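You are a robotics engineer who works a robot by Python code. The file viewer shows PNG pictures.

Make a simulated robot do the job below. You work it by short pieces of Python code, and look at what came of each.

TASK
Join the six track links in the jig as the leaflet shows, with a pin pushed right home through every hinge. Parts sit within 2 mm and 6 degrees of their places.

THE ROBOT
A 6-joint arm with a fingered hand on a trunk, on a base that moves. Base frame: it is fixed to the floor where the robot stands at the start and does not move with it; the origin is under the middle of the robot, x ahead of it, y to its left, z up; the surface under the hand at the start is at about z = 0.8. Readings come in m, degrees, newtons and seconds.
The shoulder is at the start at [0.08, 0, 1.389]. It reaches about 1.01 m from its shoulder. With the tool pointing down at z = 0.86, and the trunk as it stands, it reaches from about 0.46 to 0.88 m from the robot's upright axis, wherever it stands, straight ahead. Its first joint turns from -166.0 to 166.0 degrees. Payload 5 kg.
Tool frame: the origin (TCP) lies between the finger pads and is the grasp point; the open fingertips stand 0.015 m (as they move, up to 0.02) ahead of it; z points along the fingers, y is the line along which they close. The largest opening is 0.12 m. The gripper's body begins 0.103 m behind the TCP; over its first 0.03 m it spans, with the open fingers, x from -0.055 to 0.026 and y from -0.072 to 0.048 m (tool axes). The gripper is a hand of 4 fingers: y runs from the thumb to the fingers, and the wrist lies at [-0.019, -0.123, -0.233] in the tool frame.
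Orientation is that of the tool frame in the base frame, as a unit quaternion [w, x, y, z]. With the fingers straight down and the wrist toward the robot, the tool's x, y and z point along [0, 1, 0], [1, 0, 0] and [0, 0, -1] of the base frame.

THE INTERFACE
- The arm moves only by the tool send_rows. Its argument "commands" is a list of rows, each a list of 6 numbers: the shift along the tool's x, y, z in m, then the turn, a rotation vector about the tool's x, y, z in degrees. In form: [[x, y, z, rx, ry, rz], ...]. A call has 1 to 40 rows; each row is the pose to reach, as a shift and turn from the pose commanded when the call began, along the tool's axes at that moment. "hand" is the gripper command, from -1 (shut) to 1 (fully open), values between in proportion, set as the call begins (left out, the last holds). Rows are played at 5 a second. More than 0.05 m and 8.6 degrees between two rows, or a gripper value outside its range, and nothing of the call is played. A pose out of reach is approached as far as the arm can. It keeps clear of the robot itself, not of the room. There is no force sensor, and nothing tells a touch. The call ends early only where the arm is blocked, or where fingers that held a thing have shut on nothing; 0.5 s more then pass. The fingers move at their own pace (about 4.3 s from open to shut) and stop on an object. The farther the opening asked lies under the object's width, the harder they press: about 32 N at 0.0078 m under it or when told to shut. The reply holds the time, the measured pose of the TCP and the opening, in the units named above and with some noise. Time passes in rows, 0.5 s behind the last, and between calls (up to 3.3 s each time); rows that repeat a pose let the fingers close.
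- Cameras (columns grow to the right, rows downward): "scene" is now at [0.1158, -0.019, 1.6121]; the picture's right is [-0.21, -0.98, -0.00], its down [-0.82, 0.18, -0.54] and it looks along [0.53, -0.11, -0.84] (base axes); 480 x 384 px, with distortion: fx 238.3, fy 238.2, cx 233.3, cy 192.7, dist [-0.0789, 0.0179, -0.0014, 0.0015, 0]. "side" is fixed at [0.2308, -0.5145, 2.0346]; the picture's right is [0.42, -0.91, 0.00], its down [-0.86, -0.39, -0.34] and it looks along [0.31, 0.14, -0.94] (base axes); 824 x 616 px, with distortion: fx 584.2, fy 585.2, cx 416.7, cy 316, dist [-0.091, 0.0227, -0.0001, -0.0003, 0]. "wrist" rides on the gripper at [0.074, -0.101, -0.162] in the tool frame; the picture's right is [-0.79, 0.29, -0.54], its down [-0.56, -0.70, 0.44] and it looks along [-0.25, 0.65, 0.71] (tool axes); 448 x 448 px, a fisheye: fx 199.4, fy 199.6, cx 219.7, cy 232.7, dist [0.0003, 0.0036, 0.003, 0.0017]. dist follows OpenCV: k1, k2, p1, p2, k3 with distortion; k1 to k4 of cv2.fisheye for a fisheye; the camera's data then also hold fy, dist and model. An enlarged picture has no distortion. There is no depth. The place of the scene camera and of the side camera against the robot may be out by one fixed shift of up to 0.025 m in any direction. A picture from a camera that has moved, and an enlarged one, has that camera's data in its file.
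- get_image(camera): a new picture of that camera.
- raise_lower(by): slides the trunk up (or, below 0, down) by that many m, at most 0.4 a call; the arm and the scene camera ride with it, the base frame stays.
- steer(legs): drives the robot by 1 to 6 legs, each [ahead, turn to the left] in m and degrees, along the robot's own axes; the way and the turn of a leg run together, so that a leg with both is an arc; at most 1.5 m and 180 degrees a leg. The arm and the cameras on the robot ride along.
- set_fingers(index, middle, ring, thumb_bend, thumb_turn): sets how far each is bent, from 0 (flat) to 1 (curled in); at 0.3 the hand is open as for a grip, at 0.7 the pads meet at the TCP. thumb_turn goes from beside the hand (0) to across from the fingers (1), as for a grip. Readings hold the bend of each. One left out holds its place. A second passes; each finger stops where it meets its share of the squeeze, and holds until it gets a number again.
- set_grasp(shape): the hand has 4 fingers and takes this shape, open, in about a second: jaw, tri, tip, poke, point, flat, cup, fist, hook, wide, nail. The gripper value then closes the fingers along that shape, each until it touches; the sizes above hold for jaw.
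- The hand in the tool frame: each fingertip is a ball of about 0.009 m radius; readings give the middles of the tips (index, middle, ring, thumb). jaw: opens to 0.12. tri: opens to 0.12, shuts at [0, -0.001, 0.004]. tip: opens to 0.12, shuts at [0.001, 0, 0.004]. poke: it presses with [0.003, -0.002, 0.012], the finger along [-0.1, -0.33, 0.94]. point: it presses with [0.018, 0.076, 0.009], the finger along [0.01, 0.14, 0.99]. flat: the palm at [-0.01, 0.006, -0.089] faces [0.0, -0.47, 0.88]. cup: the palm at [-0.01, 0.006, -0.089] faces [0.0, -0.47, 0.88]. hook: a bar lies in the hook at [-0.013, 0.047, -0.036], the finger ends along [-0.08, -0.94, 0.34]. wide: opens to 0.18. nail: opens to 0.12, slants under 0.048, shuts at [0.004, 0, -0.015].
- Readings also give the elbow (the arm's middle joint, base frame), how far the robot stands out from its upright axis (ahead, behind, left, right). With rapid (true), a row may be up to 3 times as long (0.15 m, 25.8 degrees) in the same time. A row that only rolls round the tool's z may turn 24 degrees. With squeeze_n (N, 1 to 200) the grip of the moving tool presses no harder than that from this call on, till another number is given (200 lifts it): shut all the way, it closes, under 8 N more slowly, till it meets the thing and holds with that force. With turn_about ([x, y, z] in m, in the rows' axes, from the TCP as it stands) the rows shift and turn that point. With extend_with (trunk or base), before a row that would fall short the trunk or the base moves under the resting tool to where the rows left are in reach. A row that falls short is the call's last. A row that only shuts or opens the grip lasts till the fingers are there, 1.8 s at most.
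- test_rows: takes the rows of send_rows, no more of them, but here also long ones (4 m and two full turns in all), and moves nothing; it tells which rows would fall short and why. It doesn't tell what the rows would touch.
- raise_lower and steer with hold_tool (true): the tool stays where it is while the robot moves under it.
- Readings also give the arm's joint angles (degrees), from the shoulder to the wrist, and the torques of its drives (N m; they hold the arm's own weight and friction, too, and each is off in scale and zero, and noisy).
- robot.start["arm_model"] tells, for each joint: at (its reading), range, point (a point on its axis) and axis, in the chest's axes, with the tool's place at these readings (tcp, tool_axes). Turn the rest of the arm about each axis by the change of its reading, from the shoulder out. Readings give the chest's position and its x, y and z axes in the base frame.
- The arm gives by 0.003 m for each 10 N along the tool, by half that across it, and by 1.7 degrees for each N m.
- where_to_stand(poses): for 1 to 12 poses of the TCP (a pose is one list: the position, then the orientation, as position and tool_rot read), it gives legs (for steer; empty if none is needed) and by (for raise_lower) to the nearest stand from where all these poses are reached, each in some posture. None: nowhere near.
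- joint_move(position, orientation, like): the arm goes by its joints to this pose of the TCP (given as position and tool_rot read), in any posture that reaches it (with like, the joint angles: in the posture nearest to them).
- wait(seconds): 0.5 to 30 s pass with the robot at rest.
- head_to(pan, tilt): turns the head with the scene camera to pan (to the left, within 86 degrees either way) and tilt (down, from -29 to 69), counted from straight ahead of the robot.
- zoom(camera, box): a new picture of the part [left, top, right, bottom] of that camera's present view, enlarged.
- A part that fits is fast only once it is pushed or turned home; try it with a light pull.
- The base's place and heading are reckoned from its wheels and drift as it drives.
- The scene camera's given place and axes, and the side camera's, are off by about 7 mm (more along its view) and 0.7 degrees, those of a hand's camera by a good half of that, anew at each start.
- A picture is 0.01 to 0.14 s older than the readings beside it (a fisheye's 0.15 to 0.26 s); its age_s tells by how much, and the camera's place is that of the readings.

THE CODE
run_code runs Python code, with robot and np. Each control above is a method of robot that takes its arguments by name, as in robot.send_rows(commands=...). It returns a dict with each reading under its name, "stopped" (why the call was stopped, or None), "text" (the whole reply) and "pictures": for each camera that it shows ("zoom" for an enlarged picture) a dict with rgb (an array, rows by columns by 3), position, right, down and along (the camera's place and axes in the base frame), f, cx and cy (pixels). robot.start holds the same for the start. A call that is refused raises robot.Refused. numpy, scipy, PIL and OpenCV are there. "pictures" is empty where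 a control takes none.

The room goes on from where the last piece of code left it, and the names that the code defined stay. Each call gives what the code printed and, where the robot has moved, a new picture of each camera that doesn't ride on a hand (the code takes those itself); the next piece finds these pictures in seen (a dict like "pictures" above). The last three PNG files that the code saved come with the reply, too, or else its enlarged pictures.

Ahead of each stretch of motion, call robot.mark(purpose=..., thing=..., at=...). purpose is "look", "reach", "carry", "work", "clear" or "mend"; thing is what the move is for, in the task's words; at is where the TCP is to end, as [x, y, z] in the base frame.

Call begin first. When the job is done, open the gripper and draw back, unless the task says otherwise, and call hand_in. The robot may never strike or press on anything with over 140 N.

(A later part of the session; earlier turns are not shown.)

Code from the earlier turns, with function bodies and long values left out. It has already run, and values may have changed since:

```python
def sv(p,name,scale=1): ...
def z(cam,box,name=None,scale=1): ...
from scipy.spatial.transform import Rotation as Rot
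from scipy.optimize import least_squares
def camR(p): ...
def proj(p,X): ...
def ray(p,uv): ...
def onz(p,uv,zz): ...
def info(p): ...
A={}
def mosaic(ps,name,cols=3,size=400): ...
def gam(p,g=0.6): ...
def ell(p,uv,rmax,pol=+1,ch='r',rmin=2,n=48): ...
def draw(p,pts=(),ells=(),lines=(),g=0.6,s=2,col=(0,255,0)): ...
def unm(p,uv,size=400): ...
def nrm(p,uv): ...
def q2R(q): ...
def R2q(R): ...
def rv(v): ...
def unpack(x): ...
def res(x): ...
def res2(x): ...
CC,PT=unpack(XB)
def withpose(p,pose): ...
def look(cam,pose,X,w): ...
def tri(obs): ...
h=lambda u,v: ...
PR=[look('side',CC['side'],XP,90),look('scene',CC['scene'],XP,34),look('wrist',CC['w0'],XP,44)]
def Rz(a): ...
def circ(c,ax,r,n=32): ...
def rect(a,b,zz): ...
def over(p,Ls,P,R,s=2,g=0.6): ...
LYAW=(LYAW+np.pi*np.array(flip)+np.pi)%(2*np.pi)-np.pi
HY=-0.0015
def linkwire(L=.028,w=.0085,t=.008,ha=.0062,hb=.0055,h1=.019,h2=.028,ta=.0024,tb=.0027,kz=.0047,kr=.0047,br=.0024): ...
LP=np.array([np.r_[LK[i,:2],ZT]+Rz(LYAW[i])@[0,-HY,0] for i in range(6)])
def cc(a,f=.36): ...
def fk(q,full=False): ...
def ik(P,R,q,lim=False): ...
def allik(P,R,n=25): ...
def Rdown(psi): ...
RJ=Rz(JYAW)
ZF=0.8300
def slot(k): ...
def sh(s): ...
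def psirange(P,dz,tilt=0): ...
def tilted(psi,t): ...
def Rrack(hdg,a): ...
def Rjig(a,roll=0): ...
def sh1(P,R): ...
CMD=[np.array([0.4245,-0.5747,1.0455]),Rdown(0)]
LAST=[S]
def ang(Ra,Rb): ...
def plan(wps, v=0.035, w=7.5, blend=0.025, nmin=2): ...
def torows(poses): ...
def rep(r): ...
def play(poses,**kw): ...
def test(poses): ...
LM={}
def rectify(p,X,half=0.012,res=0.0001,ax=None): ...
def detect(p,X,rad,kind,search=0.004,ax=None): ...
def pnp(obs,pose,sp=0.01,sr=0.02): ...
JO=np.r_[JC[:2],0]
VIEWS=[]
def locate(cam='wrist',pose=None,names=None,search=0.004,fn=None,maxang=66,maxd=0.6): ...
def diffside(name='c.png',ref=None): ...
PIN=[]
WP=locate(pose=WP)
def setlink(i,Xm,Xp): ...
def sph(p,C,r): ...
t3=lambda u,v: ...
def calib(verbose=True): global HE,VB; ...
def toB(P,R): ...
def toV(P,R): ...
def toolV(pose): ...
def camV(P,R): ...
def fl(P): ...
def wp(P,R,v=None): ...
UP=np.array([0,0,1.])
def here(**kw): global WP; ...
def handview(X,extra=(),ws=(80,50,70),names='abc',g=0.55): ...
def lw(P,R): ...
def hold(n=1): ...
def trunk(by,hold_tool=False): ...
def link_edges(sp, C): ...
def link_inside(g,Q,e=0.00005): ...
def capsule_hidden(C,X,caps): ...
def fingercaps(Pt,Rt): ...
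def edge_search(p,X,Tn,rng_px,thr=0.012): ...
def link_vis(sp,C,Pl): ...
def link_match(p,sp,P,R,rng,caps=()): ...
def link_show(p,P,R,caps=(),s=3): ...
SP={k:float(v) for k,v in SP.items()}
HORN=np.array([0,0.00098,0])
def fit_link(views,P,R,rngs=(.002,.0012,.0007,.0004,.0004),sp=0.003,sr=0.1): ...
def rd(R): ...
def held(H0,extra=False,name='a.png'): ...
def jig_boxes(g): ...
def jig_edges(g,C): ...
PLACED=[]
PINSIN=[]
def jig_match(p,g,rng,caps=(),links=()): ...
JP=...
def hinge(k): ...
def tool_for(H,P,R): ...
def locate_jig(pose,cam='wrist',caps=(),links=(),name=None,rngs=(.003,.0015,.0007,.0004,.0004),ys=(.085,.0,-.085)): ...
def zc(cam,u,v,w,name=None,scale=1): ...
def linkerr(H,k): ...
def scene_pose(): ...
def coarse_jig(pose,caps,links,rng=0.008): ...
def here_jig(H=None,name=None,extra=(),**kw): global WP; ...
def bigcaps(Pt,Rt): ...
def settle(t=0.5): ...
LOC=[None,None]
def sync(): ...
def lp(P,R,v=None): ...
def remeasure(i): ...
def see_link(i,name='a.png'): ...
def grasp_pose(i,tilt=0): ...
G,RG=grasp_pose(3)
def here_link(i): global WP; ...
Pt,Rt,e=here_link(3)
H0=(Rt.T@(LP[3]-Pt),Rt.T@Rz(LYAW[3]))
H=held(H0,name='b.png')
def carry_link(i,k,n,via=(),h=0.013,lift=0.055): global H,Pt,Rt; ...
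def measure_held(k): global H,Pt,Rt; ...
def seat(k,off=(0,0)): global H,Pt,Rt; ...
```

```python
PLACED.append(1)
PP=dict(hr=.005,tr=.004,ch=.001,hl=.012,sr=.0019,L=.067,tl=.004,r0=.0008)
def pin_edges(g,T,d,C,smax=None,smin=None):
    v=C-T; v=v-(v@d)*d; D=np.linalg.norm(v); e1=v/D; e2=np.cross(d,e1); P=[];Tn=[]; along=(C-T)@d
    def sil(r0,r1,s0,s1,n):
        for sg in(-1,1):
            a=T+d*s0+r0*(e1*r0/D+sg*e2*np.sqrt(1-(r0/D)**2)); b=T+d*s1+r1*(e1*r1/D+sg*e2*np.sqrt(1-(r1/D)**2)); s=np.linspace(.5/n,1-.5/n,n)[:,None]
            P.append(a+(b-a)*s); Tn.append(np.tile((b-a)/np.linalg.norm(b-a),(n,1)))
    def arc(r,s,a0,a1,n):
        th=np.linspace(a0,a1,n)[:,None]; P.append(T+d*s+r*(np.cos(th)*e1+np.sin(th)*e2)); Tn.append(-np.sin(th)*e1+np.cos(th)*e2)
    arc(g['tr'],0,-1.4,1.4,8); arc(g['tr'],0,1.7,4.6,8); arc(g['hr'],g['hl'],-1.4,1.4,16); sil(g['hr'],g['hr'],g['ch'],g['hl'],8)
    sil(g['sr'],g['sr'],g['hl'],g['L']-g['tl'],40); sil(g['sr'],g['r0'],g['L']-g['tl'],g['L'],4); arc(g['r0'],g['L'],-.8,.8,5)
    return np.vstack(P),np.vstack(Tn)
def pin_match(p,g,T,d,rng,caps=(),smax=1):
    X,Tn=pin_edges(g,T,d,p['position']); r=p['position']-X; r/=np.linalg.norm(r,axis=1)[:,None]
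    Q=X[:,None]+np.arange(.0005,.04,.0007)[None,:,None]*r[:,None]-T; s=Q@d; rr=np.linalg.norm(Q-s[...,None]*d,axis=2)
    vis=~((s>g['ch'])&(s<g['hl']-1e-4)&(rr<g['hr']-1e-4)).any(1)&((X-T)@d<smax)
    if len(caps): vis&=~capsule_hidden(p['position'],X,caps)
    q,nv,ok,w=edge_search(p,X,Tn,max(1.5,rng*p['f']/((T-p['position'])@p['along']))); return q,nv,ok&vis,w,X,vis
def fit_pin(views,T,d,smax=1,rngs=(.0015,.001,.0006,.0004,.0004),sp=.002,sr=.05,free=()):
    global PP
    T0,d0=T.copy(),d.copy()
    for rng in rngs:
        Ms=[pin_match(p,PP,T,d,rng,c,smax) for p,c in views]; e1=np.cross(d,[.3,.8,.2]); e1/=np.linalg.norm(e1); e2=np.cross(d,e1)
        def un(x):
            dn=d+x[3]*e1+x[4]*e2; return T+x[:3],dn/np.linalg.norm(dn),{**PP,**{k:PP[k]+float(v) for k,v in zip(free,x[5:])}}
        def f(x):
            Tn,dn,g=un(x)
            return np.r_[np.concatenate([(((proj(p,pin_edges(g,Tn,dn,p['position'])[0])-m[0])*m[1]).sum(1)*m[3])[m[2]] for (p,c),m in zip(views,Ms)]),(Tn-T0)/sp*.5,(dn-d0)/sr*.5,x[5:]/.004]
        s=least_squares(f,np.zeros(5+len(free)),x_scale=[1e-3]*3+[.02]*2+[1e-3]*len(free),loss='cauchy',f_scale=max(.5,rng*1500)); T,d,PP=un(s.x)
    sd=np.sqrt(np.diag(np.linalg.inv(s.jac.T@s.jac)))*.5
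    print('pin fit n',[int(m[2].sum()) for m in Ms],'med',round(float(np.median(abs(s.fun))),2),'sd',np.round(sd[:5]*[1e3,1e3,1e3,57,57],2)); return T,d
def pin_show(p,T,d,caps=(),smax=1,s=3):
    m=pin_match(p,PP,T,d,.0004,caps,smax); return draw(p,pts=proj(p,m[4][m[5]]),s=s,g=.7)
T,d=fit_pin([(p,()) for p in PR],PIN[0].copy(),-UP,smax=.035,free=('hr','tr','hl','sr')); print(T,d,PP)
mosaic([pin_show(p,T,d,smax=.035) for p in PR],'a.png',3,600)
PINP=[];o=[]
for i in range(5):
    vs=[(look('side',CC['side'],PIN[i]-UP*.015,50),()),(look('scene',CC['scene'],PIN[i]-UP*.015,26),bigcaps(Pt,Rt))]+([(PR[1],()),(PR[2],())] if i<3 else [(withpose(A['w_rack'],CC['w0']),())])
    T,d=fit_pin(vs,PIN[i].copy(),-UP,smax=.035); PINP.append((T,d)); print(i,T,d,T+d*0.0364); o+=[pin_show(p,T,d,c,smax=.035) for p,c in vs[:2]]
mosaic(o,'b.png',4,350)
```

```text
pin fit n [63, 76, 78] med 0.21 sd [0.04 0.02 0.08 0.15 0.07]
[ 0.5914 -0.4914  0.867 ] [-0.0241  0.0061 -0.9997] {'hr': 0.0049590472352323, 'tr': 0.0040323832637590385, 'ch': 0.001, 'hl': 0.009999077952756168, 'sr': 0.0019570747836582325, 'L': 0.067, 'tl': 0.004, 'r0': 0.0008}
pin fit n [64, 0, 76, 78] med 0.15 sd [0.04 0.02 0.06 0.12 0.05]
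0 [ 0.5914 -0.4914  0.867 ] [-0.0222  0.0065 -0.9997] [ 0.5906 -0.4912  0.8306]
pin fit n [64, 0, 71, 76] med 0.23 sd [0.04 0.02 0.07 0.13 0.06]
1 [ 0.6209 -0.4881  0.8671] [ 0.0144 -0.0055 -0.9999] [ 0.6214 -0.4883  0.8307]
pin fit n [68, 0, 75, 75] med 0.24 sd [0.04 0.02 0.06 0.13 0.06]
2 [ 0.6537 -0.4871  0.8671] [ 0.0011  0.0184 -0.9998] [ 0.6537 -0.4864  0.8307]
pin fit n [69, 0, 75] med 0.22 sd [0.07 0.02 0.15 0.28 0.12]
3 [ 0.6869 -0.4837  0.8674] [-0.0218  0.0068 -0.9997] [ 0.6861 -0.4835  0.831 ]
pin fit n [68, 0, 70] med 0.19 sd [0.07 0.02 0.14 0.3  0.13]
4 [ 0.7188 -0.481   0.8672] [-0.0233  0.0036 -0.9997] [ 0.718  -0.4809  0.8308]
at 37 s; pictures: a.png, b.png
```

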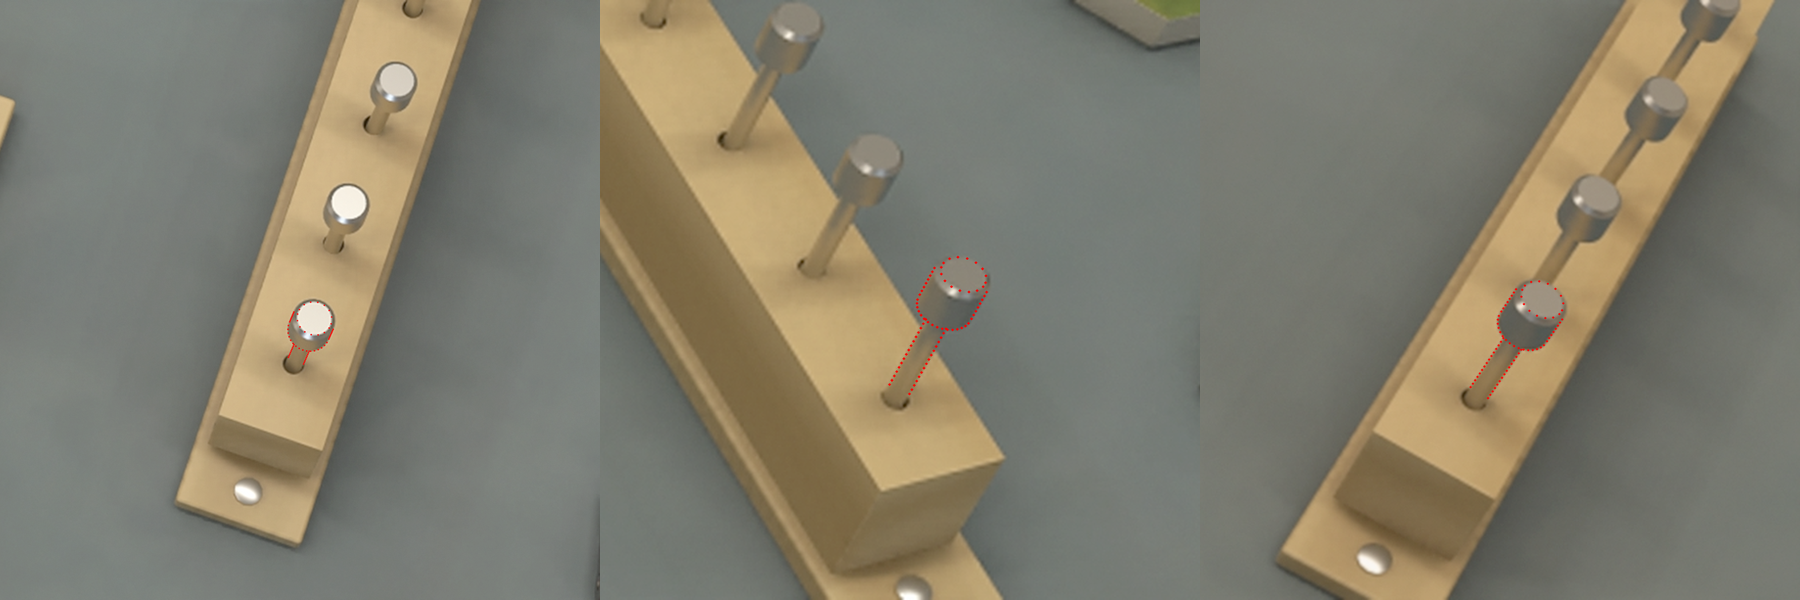

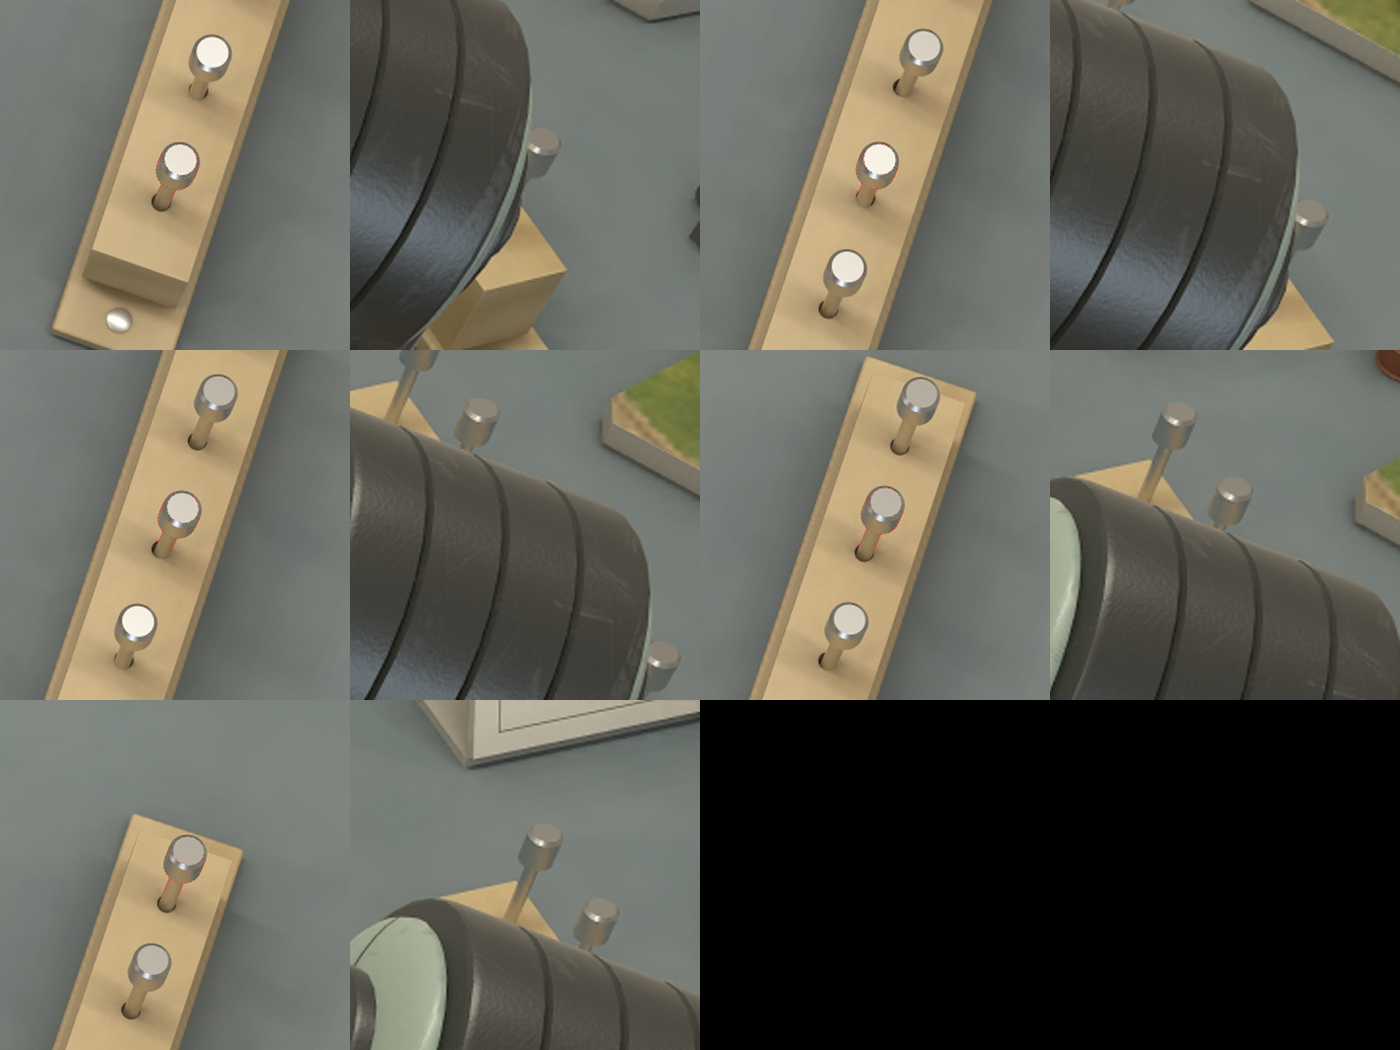

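```python
calib(False)
AP=52; HD=-48
DN=rv([0,0,np.radians(-2.0)])@np.array([np.sin(np.radians(AP)),0,np.cos(np.radians(AP))]); PC=np.array([0.0007,0.0009,0.0032])
def align(a,b):
    c=np.cross(a,b); s=np.linalg.norm(c); return np.eye(3) if s<1e-9 else rv(c/s*np.arctan2(s,a@b))
def pin_grasp(i):
    T,d=PINP[i]; R=Rrack(HD,AP); dd=(d-UP)/np.linalg.norm(d-UP); R=align(R@DN,dd)@R; return T+d*0.005-R@PC,R
POPEN=-0.63
def reach_pin(i,first):
    G,RG=pin_grasp(i)
    robot.mark(purpose='reach',thing='pin %d'%(i+1),at=fl(toB(G,RG)[0]))
    ps=plan(list(first)+[wp(G+UP*0.03-RG[:,2]*0.012,RG),wp(G+UP*0.018,RG,0.012)]); r=test(ps); assert 'every row' in r['text']
    play(ps,hand=POPEN); settle()
G,RG=pin_grasp(0)
r=test(plan([(CMD[0]+UP*0.032,CMD[1],0.014),wp(G+UP*0.03-RG[:,2]*0.012,RG),wp(G,RG,0.012)])); assert 'every row' in r['text']
robot.mark(purpose='clear',thing='track link 2',at=fl(CMD[0]+UP*0.03))
r=play(hold(),hand=POPEN)
reach_pin(0,[(CMD[0]+UP*0.032,CMD[1],0.014)])
sv(robot.get_image(camera='wrist')['pictures']['wrist'],'c.png',2)
Pt,Rt=here(search=0.004)
hv=handview(G+UP*0.005,[pin_edges(PP,*PINP[0],WP[0])[0]],ws=(80,50,0))
```

```text
test 17 every row is in reach
fingertips at the last pose, as now bent (base frame): [[0.599, -0.478, 0.865], [0.554, -0.454, 0.921], [0.556, -0.46, 0.944], [0.581, -0.495, 0.867]]
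t 38.8 stopped None pos [0.5601, -0.2386, 0.8574] d(mm) [-0.5 -2.   0.3] drot [ 0.16  0.07 -0.11] gap 0.0255
  q [36.4, 17.8, 0.0, 113.2, 22.8, -99.5, -27.9] tq [-1.14, 17.82, 2.38, 10.04, 0.75, 1.18, 0.29] chest [0.0003, 0.0001, 1.2715] 
  tips [[0.0015, 0.0206, 0.0047], [-0.0121, -0.0049, -0.0588], [-0.0329, -0.0079, -0.0666], [-0.0003, -0.023, 0.0042]]
test 15 every row is in reach
fingertips at the last pose, as now bent (base frame): [[0.606, -0.474, 0.884], [0.558, -0.462, 0.933], [0.56, -0.469, 0.955], [0.573, -0.503, 0.884]]
t 42.1 stopped None pos [0.5879, -0.4866, 0.8875] d(mm) [-0.6 -1.   0.7] drot [-0.11  0.01  0.09] gap 0.021
  q [56.1, 26.6, 0.0, 90.3, 46.1, -75.5, -110.7] tq [-1.33, 22.24, 2.17, 11.38, 1.35, 1.38, 0.41] chest [0.0004, -0.0001, 1.2715] 
  tips [[0.0015, 0.0206, 0.0047], [-0.0111, -0.004, -0.0558], [-0.0336, -0.0086, -0.0661], [0.0004, -0.0209, 0.0038]]
locate {'sj2': 0.0, 'sj3': 0.0} sd [3.12 2.7  5.91 1.11 0.85 0.25]
 cam in cmd tool [ 0.0774 -0.1056 -0.161 ] vs nominal [-3.2078 -1.2694 -1.4916] [-0.0426  0.695  -0.4281]
 toolV [ 0.5881 -0.491   0.8819] err mm [-1.06 -0.53 -0.67] deg [-0.02 -0.02  0.09]
at 43 s; pictures: scene, side, c.png, a.png, b.png
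```

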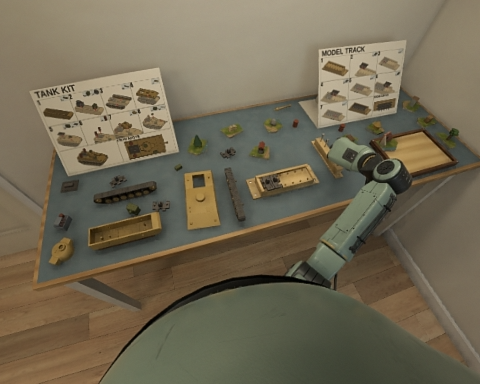

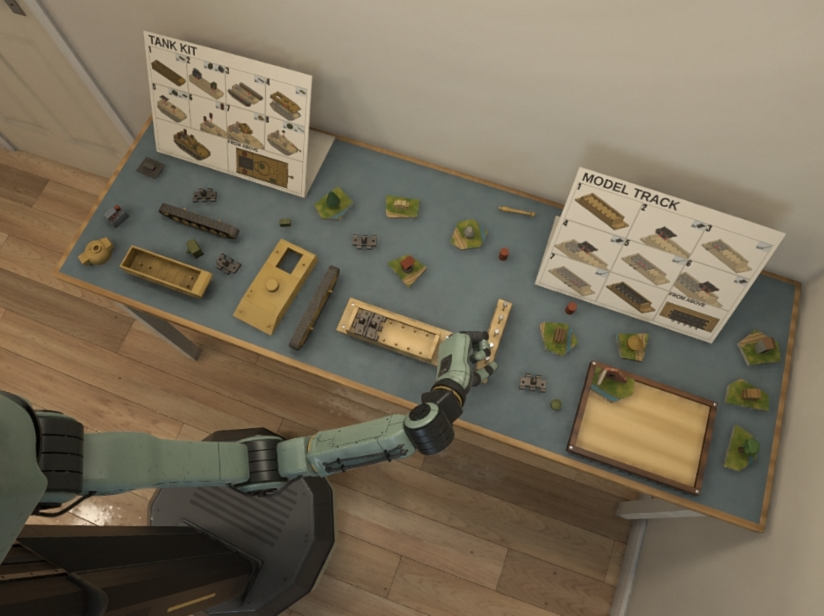

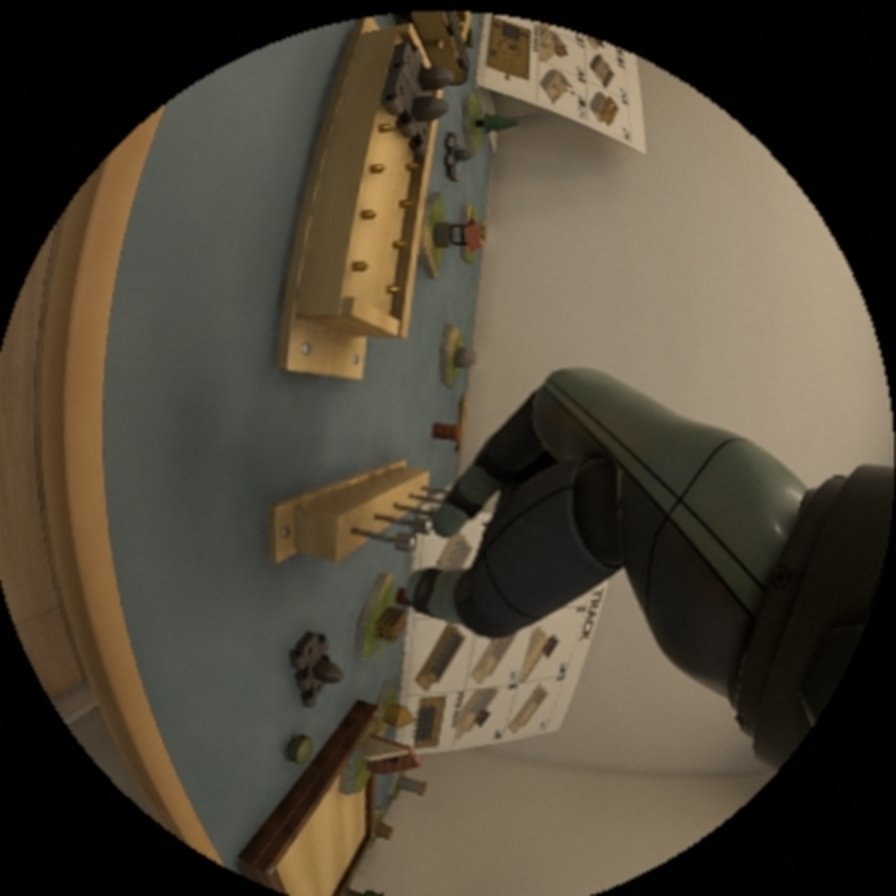

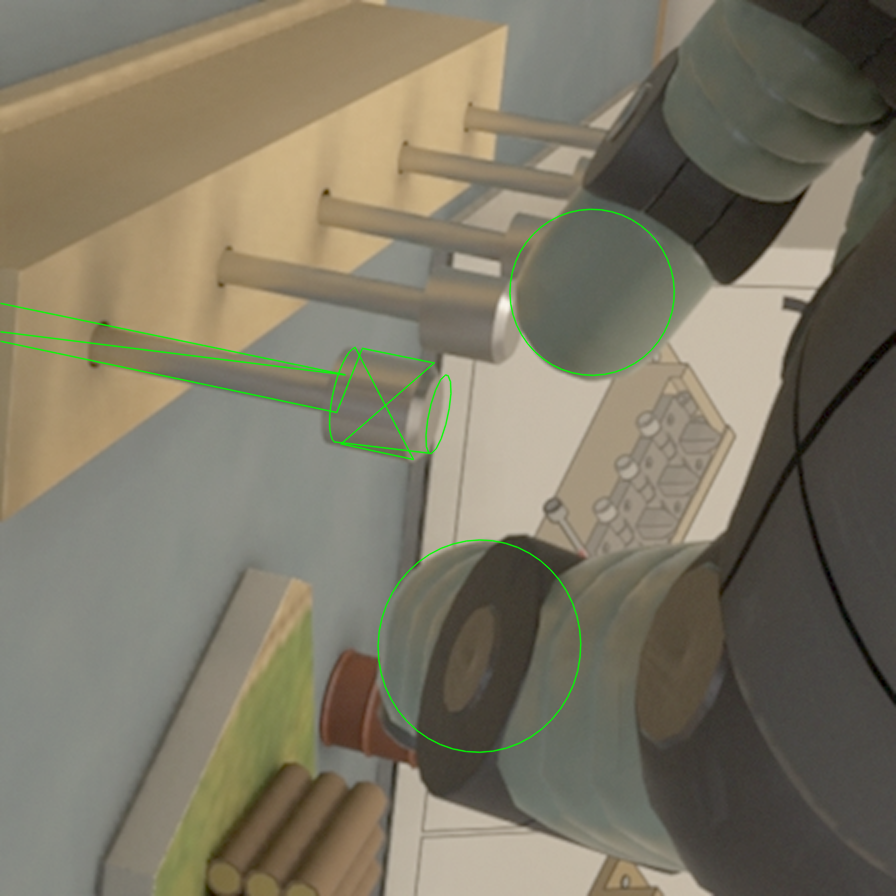

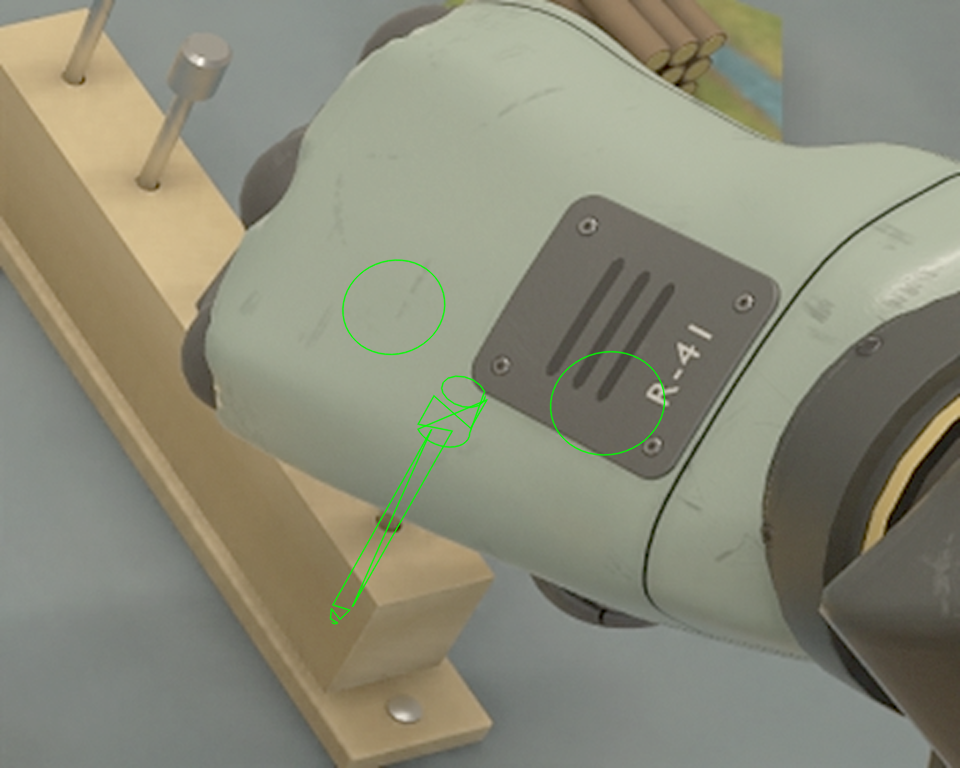

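```python
VIEWS.pop()
jf=lambda X:RJ.T@(np.array(X)-JO)
print(jf([0.5714,-0.4798,0.8297]),jf([0.5735,-0.5053,0.8296]),jf(PINP[2][0]+PINP[2][1]*.037))
print([jf(tri([(PR[0],np.array(a)),(PR[2],np.array(h(*b)))])[0]) for a,b in [((285,510),(114,828))]])
RK=dict(x0=-.0117,x1=.1523,y0=-.2204,y1=-.1948,zt=.8299,px0=-.0277,px1=.1683,py0=-.2236,py1=-.1916,zp=.8019)
def rack_edges(g):
    P=[];Tn=[]
    def seg(a,b,n):
        a=np.array(a,float);b=np.array(b,float); s=np.linspace(.5/n,1-.5/n,n)[:,None]; P.append(a+(b-a)*s); Tn.append(np.tile((b-a)/np.linalg.norm(b-a),(n,1)))
    for x0,x1,y0,y1,zz in[(g['x0'],g['x1'],g['y0'],g['y1'],g['zt']),(g['px0'],g['px1'],g['py0'],g['py1'],g['zp'])]:
        for x in(x0,x1): seg([x,y0,zz],[x,y1,zz],14)
        for y in(y0,y1): seg([x0,y,zz],[x1,y,zz],40)
    for x in(g['x0'],g['x1']):
        for y in(g['y0'],g['y1']): seg([x,y,g['zp']],[x,y,g['zt']],12)
    return np.vstack(P),np.vstack(Tn)
def rack_match(p,g,rng,caps=()):
    C=jf(p['position']); Pl,Tl=rack_edges(g); X=JO+Pl@RJ.T; d=C-Pl; d/=np.linalg.norm(d,axis=1)[:,None]
    Q=Pl[:,None]+np.r_[np.arange(.0004,.004,.0004),np.arange(.004,.2,.0015)][None,:,None]*d[:,None]; e=5e-5
    hid=((Q[...,0]>g['x0']+e)&(Q[...,0]<g['x1']-e)&(Q[...,1]>g['y0']+e)&(Q[...,1]<g['y1']-e)&(Q[...,2]<g['zt']-e)).any(1)
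    caps=list(caps)+[c for T,d_ in PINP[len(PINSIN):] for c in((T,T+d_*.01,.006,.006),(T+d_*.01,T+d_*.037,.003,.003))]
    hid|=capsule_hidden(p['position'],X,caps)|(((X-p['position'])@p['along'])<0.02)
    q,nv,ok,w=edge_search(p,X,Tl@RJ.T,max(1.5,rng*p['f']/np.median(np.linalg.norm(X-p['position'],axis=1)))); return q,nv,ok&~hid,w,X
RT=PR+[withpose(A['w_rack'],CC['w0']),withpose(A['w_l56'],CC['w0'])]; keys=list(RK)
for rng in(.002,.001,.0005,.0004):
    Ms=[rack_match(p,RK,rng) for p in RT]; x0=np.array([RK[k] for k in keys])
    def f(x):
        X=JO+rack_edges(dict(zip(keys,x)))[0]@RJ.T
        return np.r_[np.concatenate([(((proj(p,X)-q)*nv).sum(1)*w)[ok] for p,(q,nv,ok,w,_) in zip(RT,Ms)]),(x-x0)/.002]
    s=least_squares(f,x0,x_scale=1e-3,loss='cauchy',f_scale=max(.5,rng*1000),max_nfev=15); RK={k:float(v) for k,v in zip(keys,s.x)}
print(np.median(abs(s.fun)),{k:round(v*1000,2) for k,v in RK.items()})
def here_rack(i,name='b.png',keep=True,pinfit=True):
    global WP
    Pc,Rc=toV(*CMD); pose=p0=camV(Pc,Rc); caps=bigcaps(Pc,Rc)[:7]; ps=[]
    for X,fn,w in[(JO+RJ@[-.005,-.2076,.82],rack_match,18),(PINP[i][0]-UP*.03,rack_match,18),(JO+RJ@[.005,-.085,ZF],jig_match,22)]:
        c=(X-pose[0])@pose[1]; d=np.linalg.norm(c)
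        if np.degrees(np.arccos(c[2]/d))<55: ps.append((look('wrist',pose,X,min(110,w/d)),fn))
    for rng in(.002,.0012,.0007,.0004,.0004):
        Ms=[]
        for p,fn in ps:
            p['position']=pose[0]; p['right'],p['down'],p['along']=pose[1].T; Ms.append(fn(p,RK if fn is rack_match else JP,rng,caps))
        def f(x):
            po=(pose[0]+x[:3],rv(x[3:])@pose[1])
            return np.r_[np.concatenate([((proj(withpose(p,po),X[ok])-q[ok])*nv[ok]).sum(1)*w[ok] for (p,_),(q,nv,ok,w,X) in zip(ps,Ms)]),(po[0]-p0[0])/.003*.5,Rot.from_matrix(po[1]@p0[1].T).as_rotvec()/.006*.5]
        s=least_squares(f,np.zeros(6),x_scale=[1e-3]*3+[.005]*3,loss='cauchy',f_scale=max(.5,rng*1500)); pose=(pose[0]+s.x[:3],rv(s.x[3:])@pose[1])
    print('rack fit n',[int(m[2].sum()) for m in Ms],'med',round(float(np.median(abs(s.fun))),2))
    WP=pose; Pt,Rt=toolV(WP)
    if keep: VIEWS.append(dict(cmd=(CMD[0].copy(),CMD[1].copy()),pose=WP,q=LAST[0]['joint angles']))
    print(' toolV',Pt,'err mm',np.round((Pt-Pc)*1000,2),'deg',rd(Rt@Rc.T))
    ims=[draw(p,pts=proj(withpose(p,pose),m[4][m[2]]),g=.7) for (p,_),m in zip(ps,Ms)]
    if pinfit:
        p=look('wrist',WP,PINP[i][0]-UP*.012,56); T,d=fit_pin([(p,fingercaps(Pt,Rt))],*PINP[i],smax=.035,sp=.0003,sr=.005); print(' pin off',np.round((T-PINP[i][0])*1000,2)); ims.append(pin_show(p,T,d,fingercaps(Pt,Rt),.035))
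    mosaic(ims,name,2,550); return Pt,Rt
Pt,Rt=here_rack(0)
scene_pose()
SEAT={}
def check_links(ks,name='a.png'):
    caps=bigcaps(*toolV(WP)); o=[]
    for k in ks:
        p1=look('side',CC['side'],slot(k),50); p2=look('scene',CC['scene'],slot(k),30); Hs=[]
        for sx in(-1,1):
            X=slot(k)+RJ@[sx*.021,HY,.008]; ob=[]
            for p in(p1,p2):
                th=np.linspace(0,2*np.pi,40,endpoint=False); c=np.c_[np.cos(th),np.sin(th),0*th]; Xc=X.copy()
                for rng in(.0007,.0004,.0003):
                    q,nv,ok,w=edge_search(p,Xc+c*.00295,np.c_[-c[:,1],c[:,0],0*th],rng*p['f']/np.linalg.norm(X-p['position']))
                    s=least_squares(lambda x:(((proj(p,Xc+[x[0],x[1],0]+c*(.00295+x[2]))-q)*nv).sum(1)*w)[ok],np.zeros(3),x_scale=1e-3,loss='cauchy',f_scale=.5); Xc=Xc+[s.x[0],s.x[1],0]
                ob.append((p,proj(p,Xc)[0]))
            Xh,e=tri(ob); Hs.append(RJ.T@(Xh-X)); print('slot',k,'hole',sx,'side only',np.round(RJ.T@(onz(*ob[0],X[2])-X)*1000,2)[:2],'tri',np.round(Hs[-1]*1000,2),e)
        SEAT[k]=Hs; o+=[gam(p1),gam(p2)]
    mosaic(o,name,2,500)
check_links([0,1])
```

```text
[-0.0118 -0.1948  0.8297] [-0.0117 -0.2204  0.8296] [ 0.0698 -0.208   0.8301]
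[array([-0.0262, -0.1914,  0.7966])]
0.21131488172057042 {'x0': -11.98, 'x1': 152.55, 'y0': -220.48, 'y1': -194.48, 'zt': 829.9, 'px0': -27.87, 'px1': 168.24, 'py0': -223.42, 'py1': -191.4, 'zp': 801.54}
rack fit n [145, 169, 273] med 0.26
 toolV [ 0.5887 -0.4908  0.8826] err mm [-0.5  -0.32  0.11] deg [-0.19 -0.06  0.18]
pin fit n [84] med 0.17 sd [0.27 0.09 0.09 0.24 0.06]
 pin off [-0.14  0.14  0.15]
locate {'L0_0': 0.02, 'L0_1': 0.08, 'L1_0': 0.06, 'L1_1': 0.05, 'L2_0': 0.05, 'L2_1': 0.05, 'sj0': 0.21, 'sj1': 0.05} sd [0.55 0.58 0.53 0.03 0.05 0.02]
slot 0 hole -1 side only [-0.21  0.05] tri [-0.17  0.1  -0.33] [0.3, 0.2]
slot 0 hole 1 side only [-0.22 -0.02] tri [-0.17  0.02 -0.29] [0.3, 0.2]
slot 1 hole -1 side only [-0.27  0.42] tri [-0.21  0.47 -0.36] [0.3, 0.2]
slot 1 hole 1 side only [-0.29  0.05] tri [-0.24  0.08 -0.28] [0.3, 0.2]
at 43 s; pictures: b.png, a.png
```

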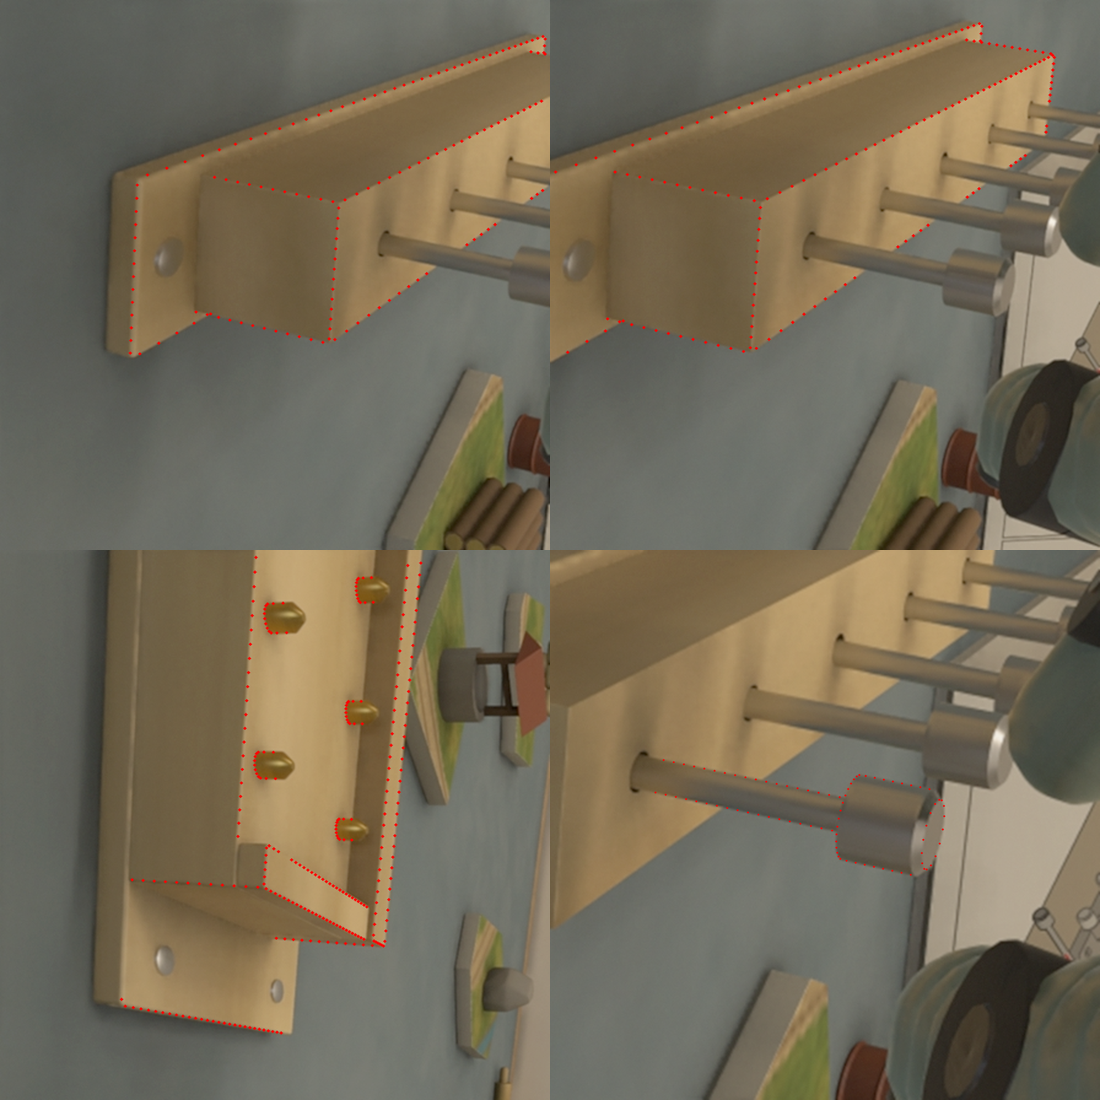

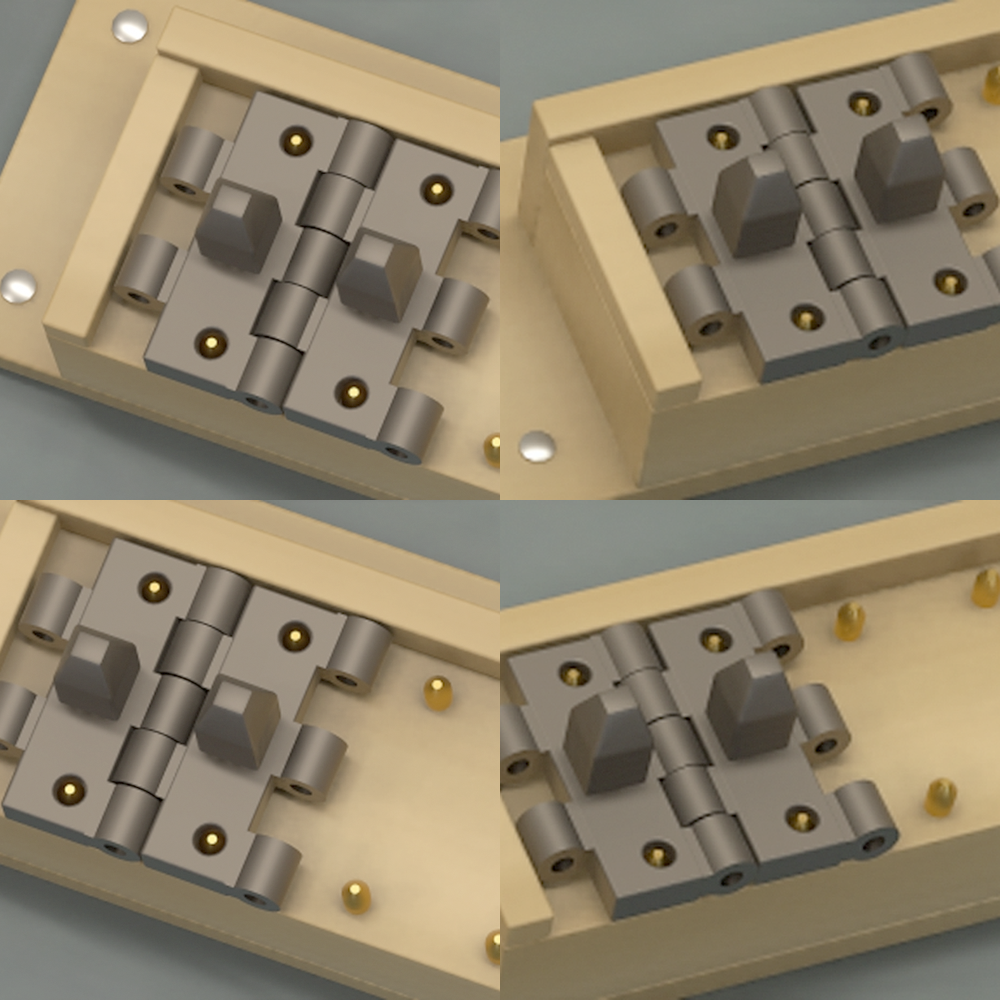

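```python
def hinge(k): return slot(k)+RJ@[-0.028,-0.014+SP['y0'],0.00495]
def held_pin(HP0,smax=1,name='a.png',cams=(),free=(),**kw):
    Pt,Rt=toolV(WP); T,d=Pt+Rt@HP0[0],Rt@HP0[1]; vs=[(look('wrist',WP,T+d*.028,84),fingercaps(Pt,Rt))]
    for c in cams: vs.append((look(c,CC[c],T+d*.04,{'side':56,'scene':34}[c]),bigcaps(Pt,Rt)))
    T,d=fit_pin(vs,T,d,smax=smax,free=free,**kw)
    mosaic([pin_show(p,T,d,c,smax,2) for p,c in vs],name,len(vs),900 if len(vs)==1 else 700)
    HP=(Rt.T@(T-Pt),Rt.T@d); print('pin in hand: pinch pt',np.round((HP[0]+HP[1]*.005)*1000,2),'dir',HP[1],'change',np.round((HP[0]-HP0[0])*1000,2),rd(align(HP0[1],HP[1]))); return HP
def grip_pin(i,sq=14):
    global HP,Pt,Rt
    sync(); G,RG=pin_grasp(i); LM.pop('P%d'%i,None)
    play(plan([lp(G,RG,0.007)])); play(hold(),hand=-1,squeeze_n=sq)
    Pt,Rt=here_rack(i,keep=False,pinfit=False); T,d=PINP[i]
    HP=held_pin((Rt.T@(T-Pt),Rt.T@d),smax=.035,sp=.0007,sr=.015)
grip_pin(0)
```

```text
t 43.9 stopped None pos [0.5895, -0.4865, 0.8684] d(mm) [ 0.5 -1.2 -0.3] drot [-0.3  -0.05  0.28] gap 0.021
  q [55.9, 25.8, 0.0, 88.5, 46.5, -73.5, -112.5] tq [-1.03, 22.22, 2.84, 11.27, 1.53, 1.26, 0.34] chest [0.0004, 0.0, 1.2715] 
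  tips [[0.0015, 0.0206, 0.0047], [-0.0111, -0.004, -0.0558], [-0.0336, -0.0086, -0.0661], [0.0004, -0.0209, 0.0038]]
t 45.4 stopped None pos [0.5897, -0.4863, 0.8684] d(mm) [ 0.7 -1.  -0.3] drot [-0.3  -0.05  0.28] gap 0.0051
  q [55.9, 25.8, 0.0, 88.5, 46.5, -73.5, -112.5] tq [-0.44, 23.54, 2.58, 11.53, 1.33, 1.29, 0.35] chest [0.0005, 0.0, 1.2715] 
  tips [[0.0021, 0.01, 0.0051], [-0.0108, -0.0048, -0.0627], [-0.0341, -0.0077, -0.0723], [0.0001, -0.0133, 0.0036]]
rack fit n [155, 162, 268] med 0.27
 toolV [ 0.5904 -0.4903  0.8641] err mm [ 0.76 -0.16 -0.27] deg [-0.32 -0.07  0.36]
pin fit n [59] med 0.18 sd [0.95 0.29 0.22 0.91 0.13]
pin in hand: pinch pt [ 1.75 -1.15  0.87] dir [ 0.7681 -0.0148  0.6402] change [ 1.04 -1.1  -1.68] [-0.66 -2.46  0.74]
at 45 s; pictures: scene, side, b.png, a.png
```

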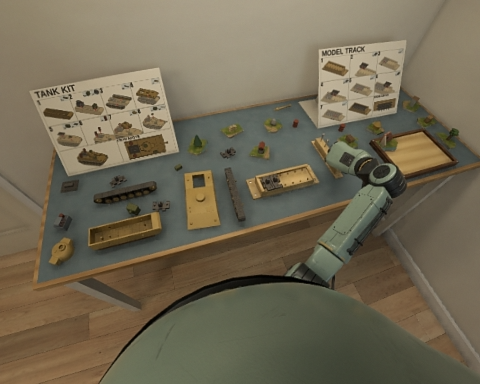

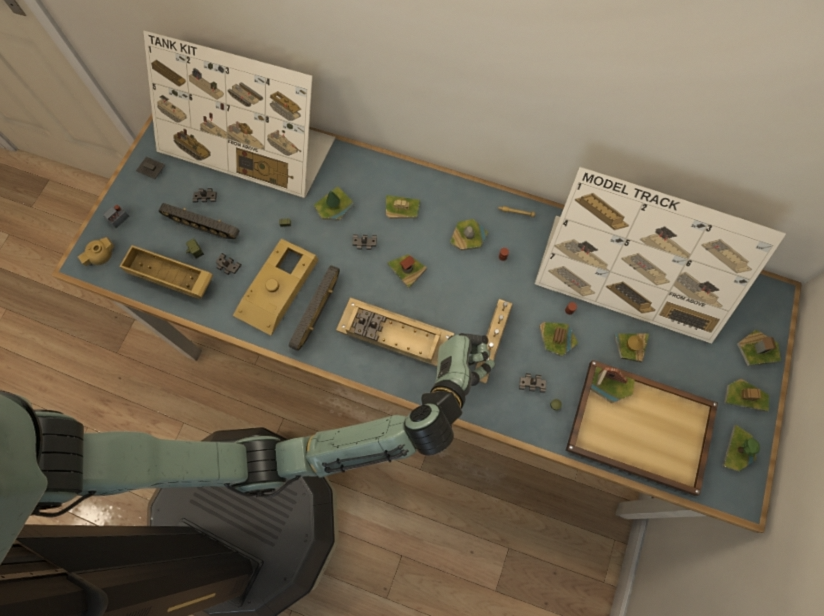

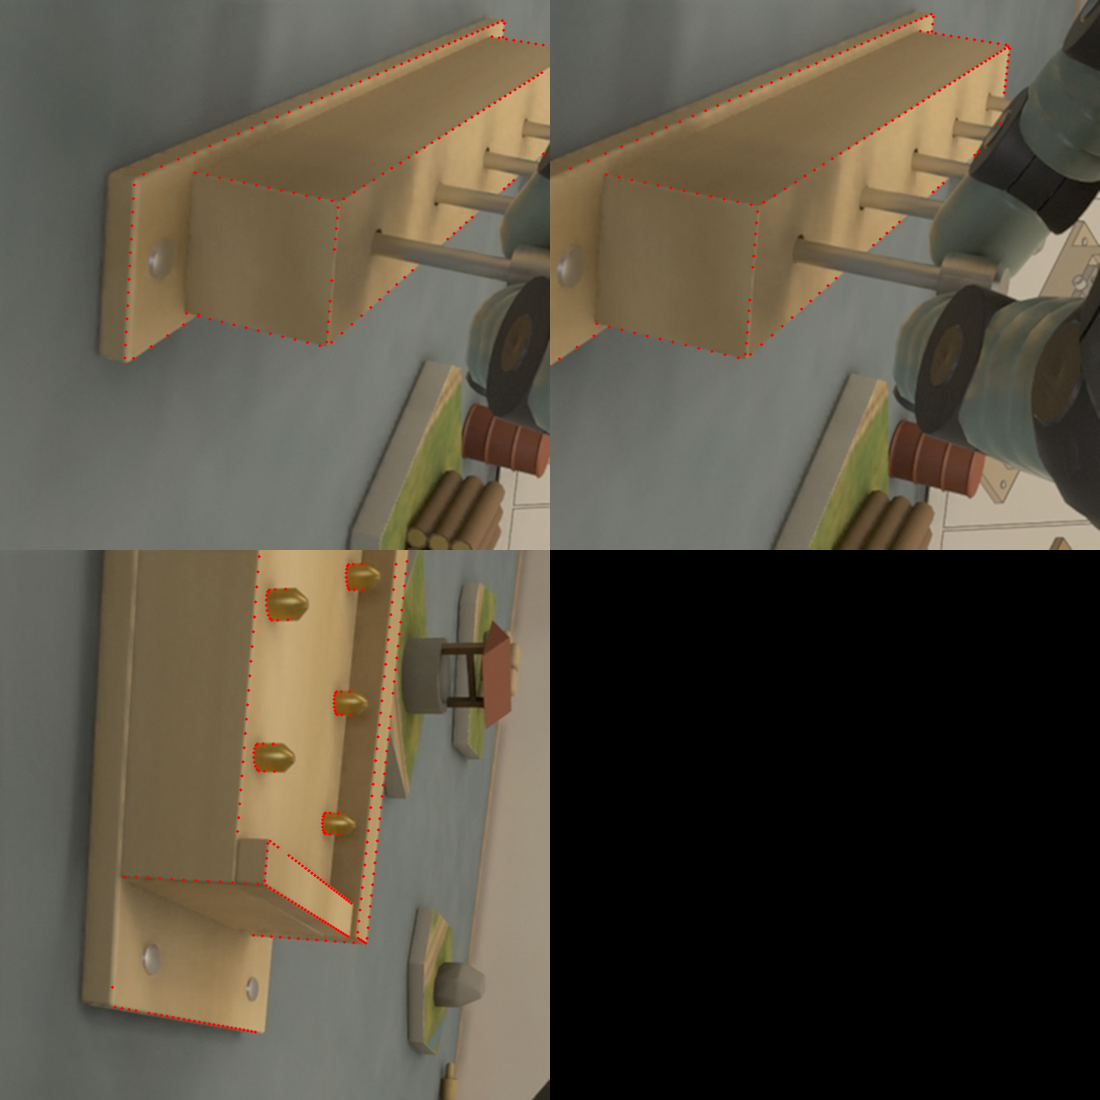

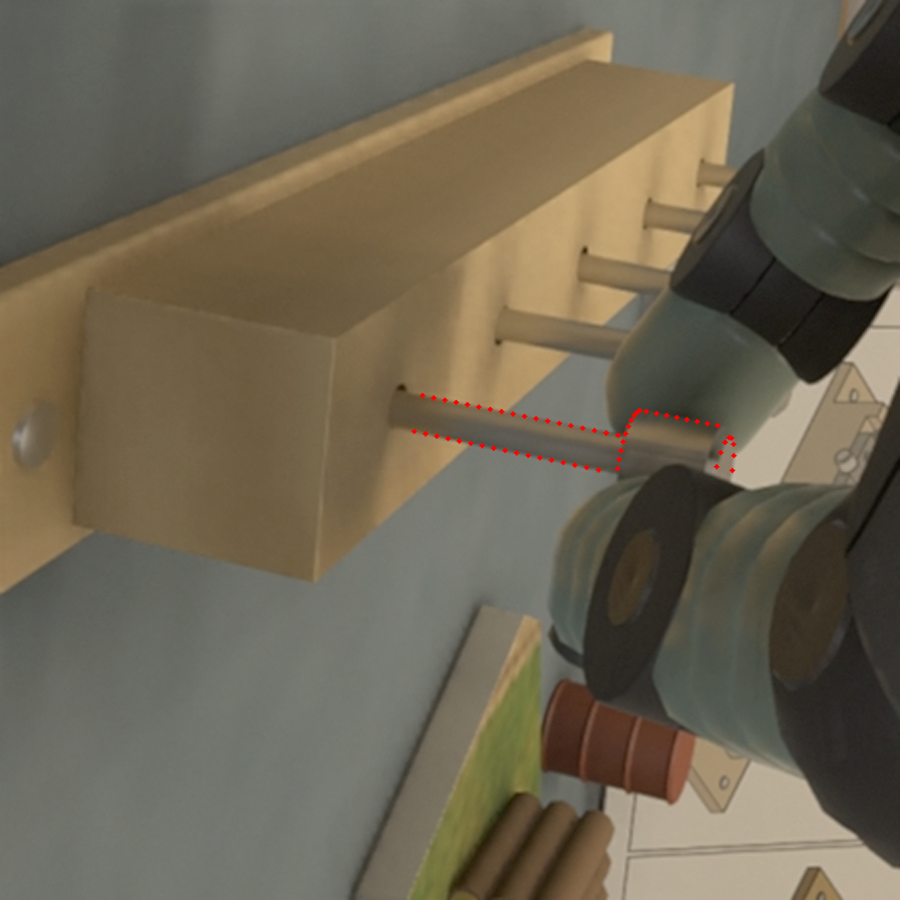

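```python
robot.mark(purpose='carry',thing='pin 1',at=fl(toB(hinge(0)-RJ[:,0]*0.07,RJ)[0]))
play(plan([(CMD[0]+UP*0.042,CMD[1],0.009)])); settle()
Pt,Rt=here_rack(0,pinfit=False)
HP=held_pin(HP,smax=.055,sp=.0007,sr=.03)
T,d=Pt+Rt@HP[0],Rt@HP[1]
ps2=[look(c,CC[c],T+d*.04,w) for c,w in(('side',56),('scene',34))]
mosaic([pin_show(p,T,d) for p in ps2],'c.png',2,700)
```

```text
t 47.3 stopped None pos [0.5886, -0.4859, 0.9112] d(mm) [-0.4 -0.6  0.5] drot [-0.3  -0.05  0.28] gap 0.0037
  q [56.0, 27.9, 0.0, 92.7, 45.4, -77.9, -107.9] tq [-1.54, 22.74, 2.51, 11.02, 1.32, 1.33, 0.41] chest [0.0004, -0.0001, 1.2715] 
  tips [[0.0021, 0.01, 0.0051], [-0.0112, -0.0037, -0.0698], [-0.0325, -0.0055, -0.078], [0.0002, -0.0145, 0.0028]]
rack fit n [124, 157, 282] med 0.25
 toolV [ 0.5892 -0.4903  0.9066] err mm [-0.45 -0.06  0.19] deg [-0.28 -0.08  0.36]
pin fit n [49] med 0.75 sd [0.95 0.3  0.25 2.56 0.17]
pin in hand: pinch pt [ 1.04 -2.57  2.3 ] dir [0.7505 0.0781 0.6562] change [-0.62 -1.88  1.35] [-3.43 -1.35  4.08]
at 48 s; pictures: scene, side, b.png, a.png, c.png
```

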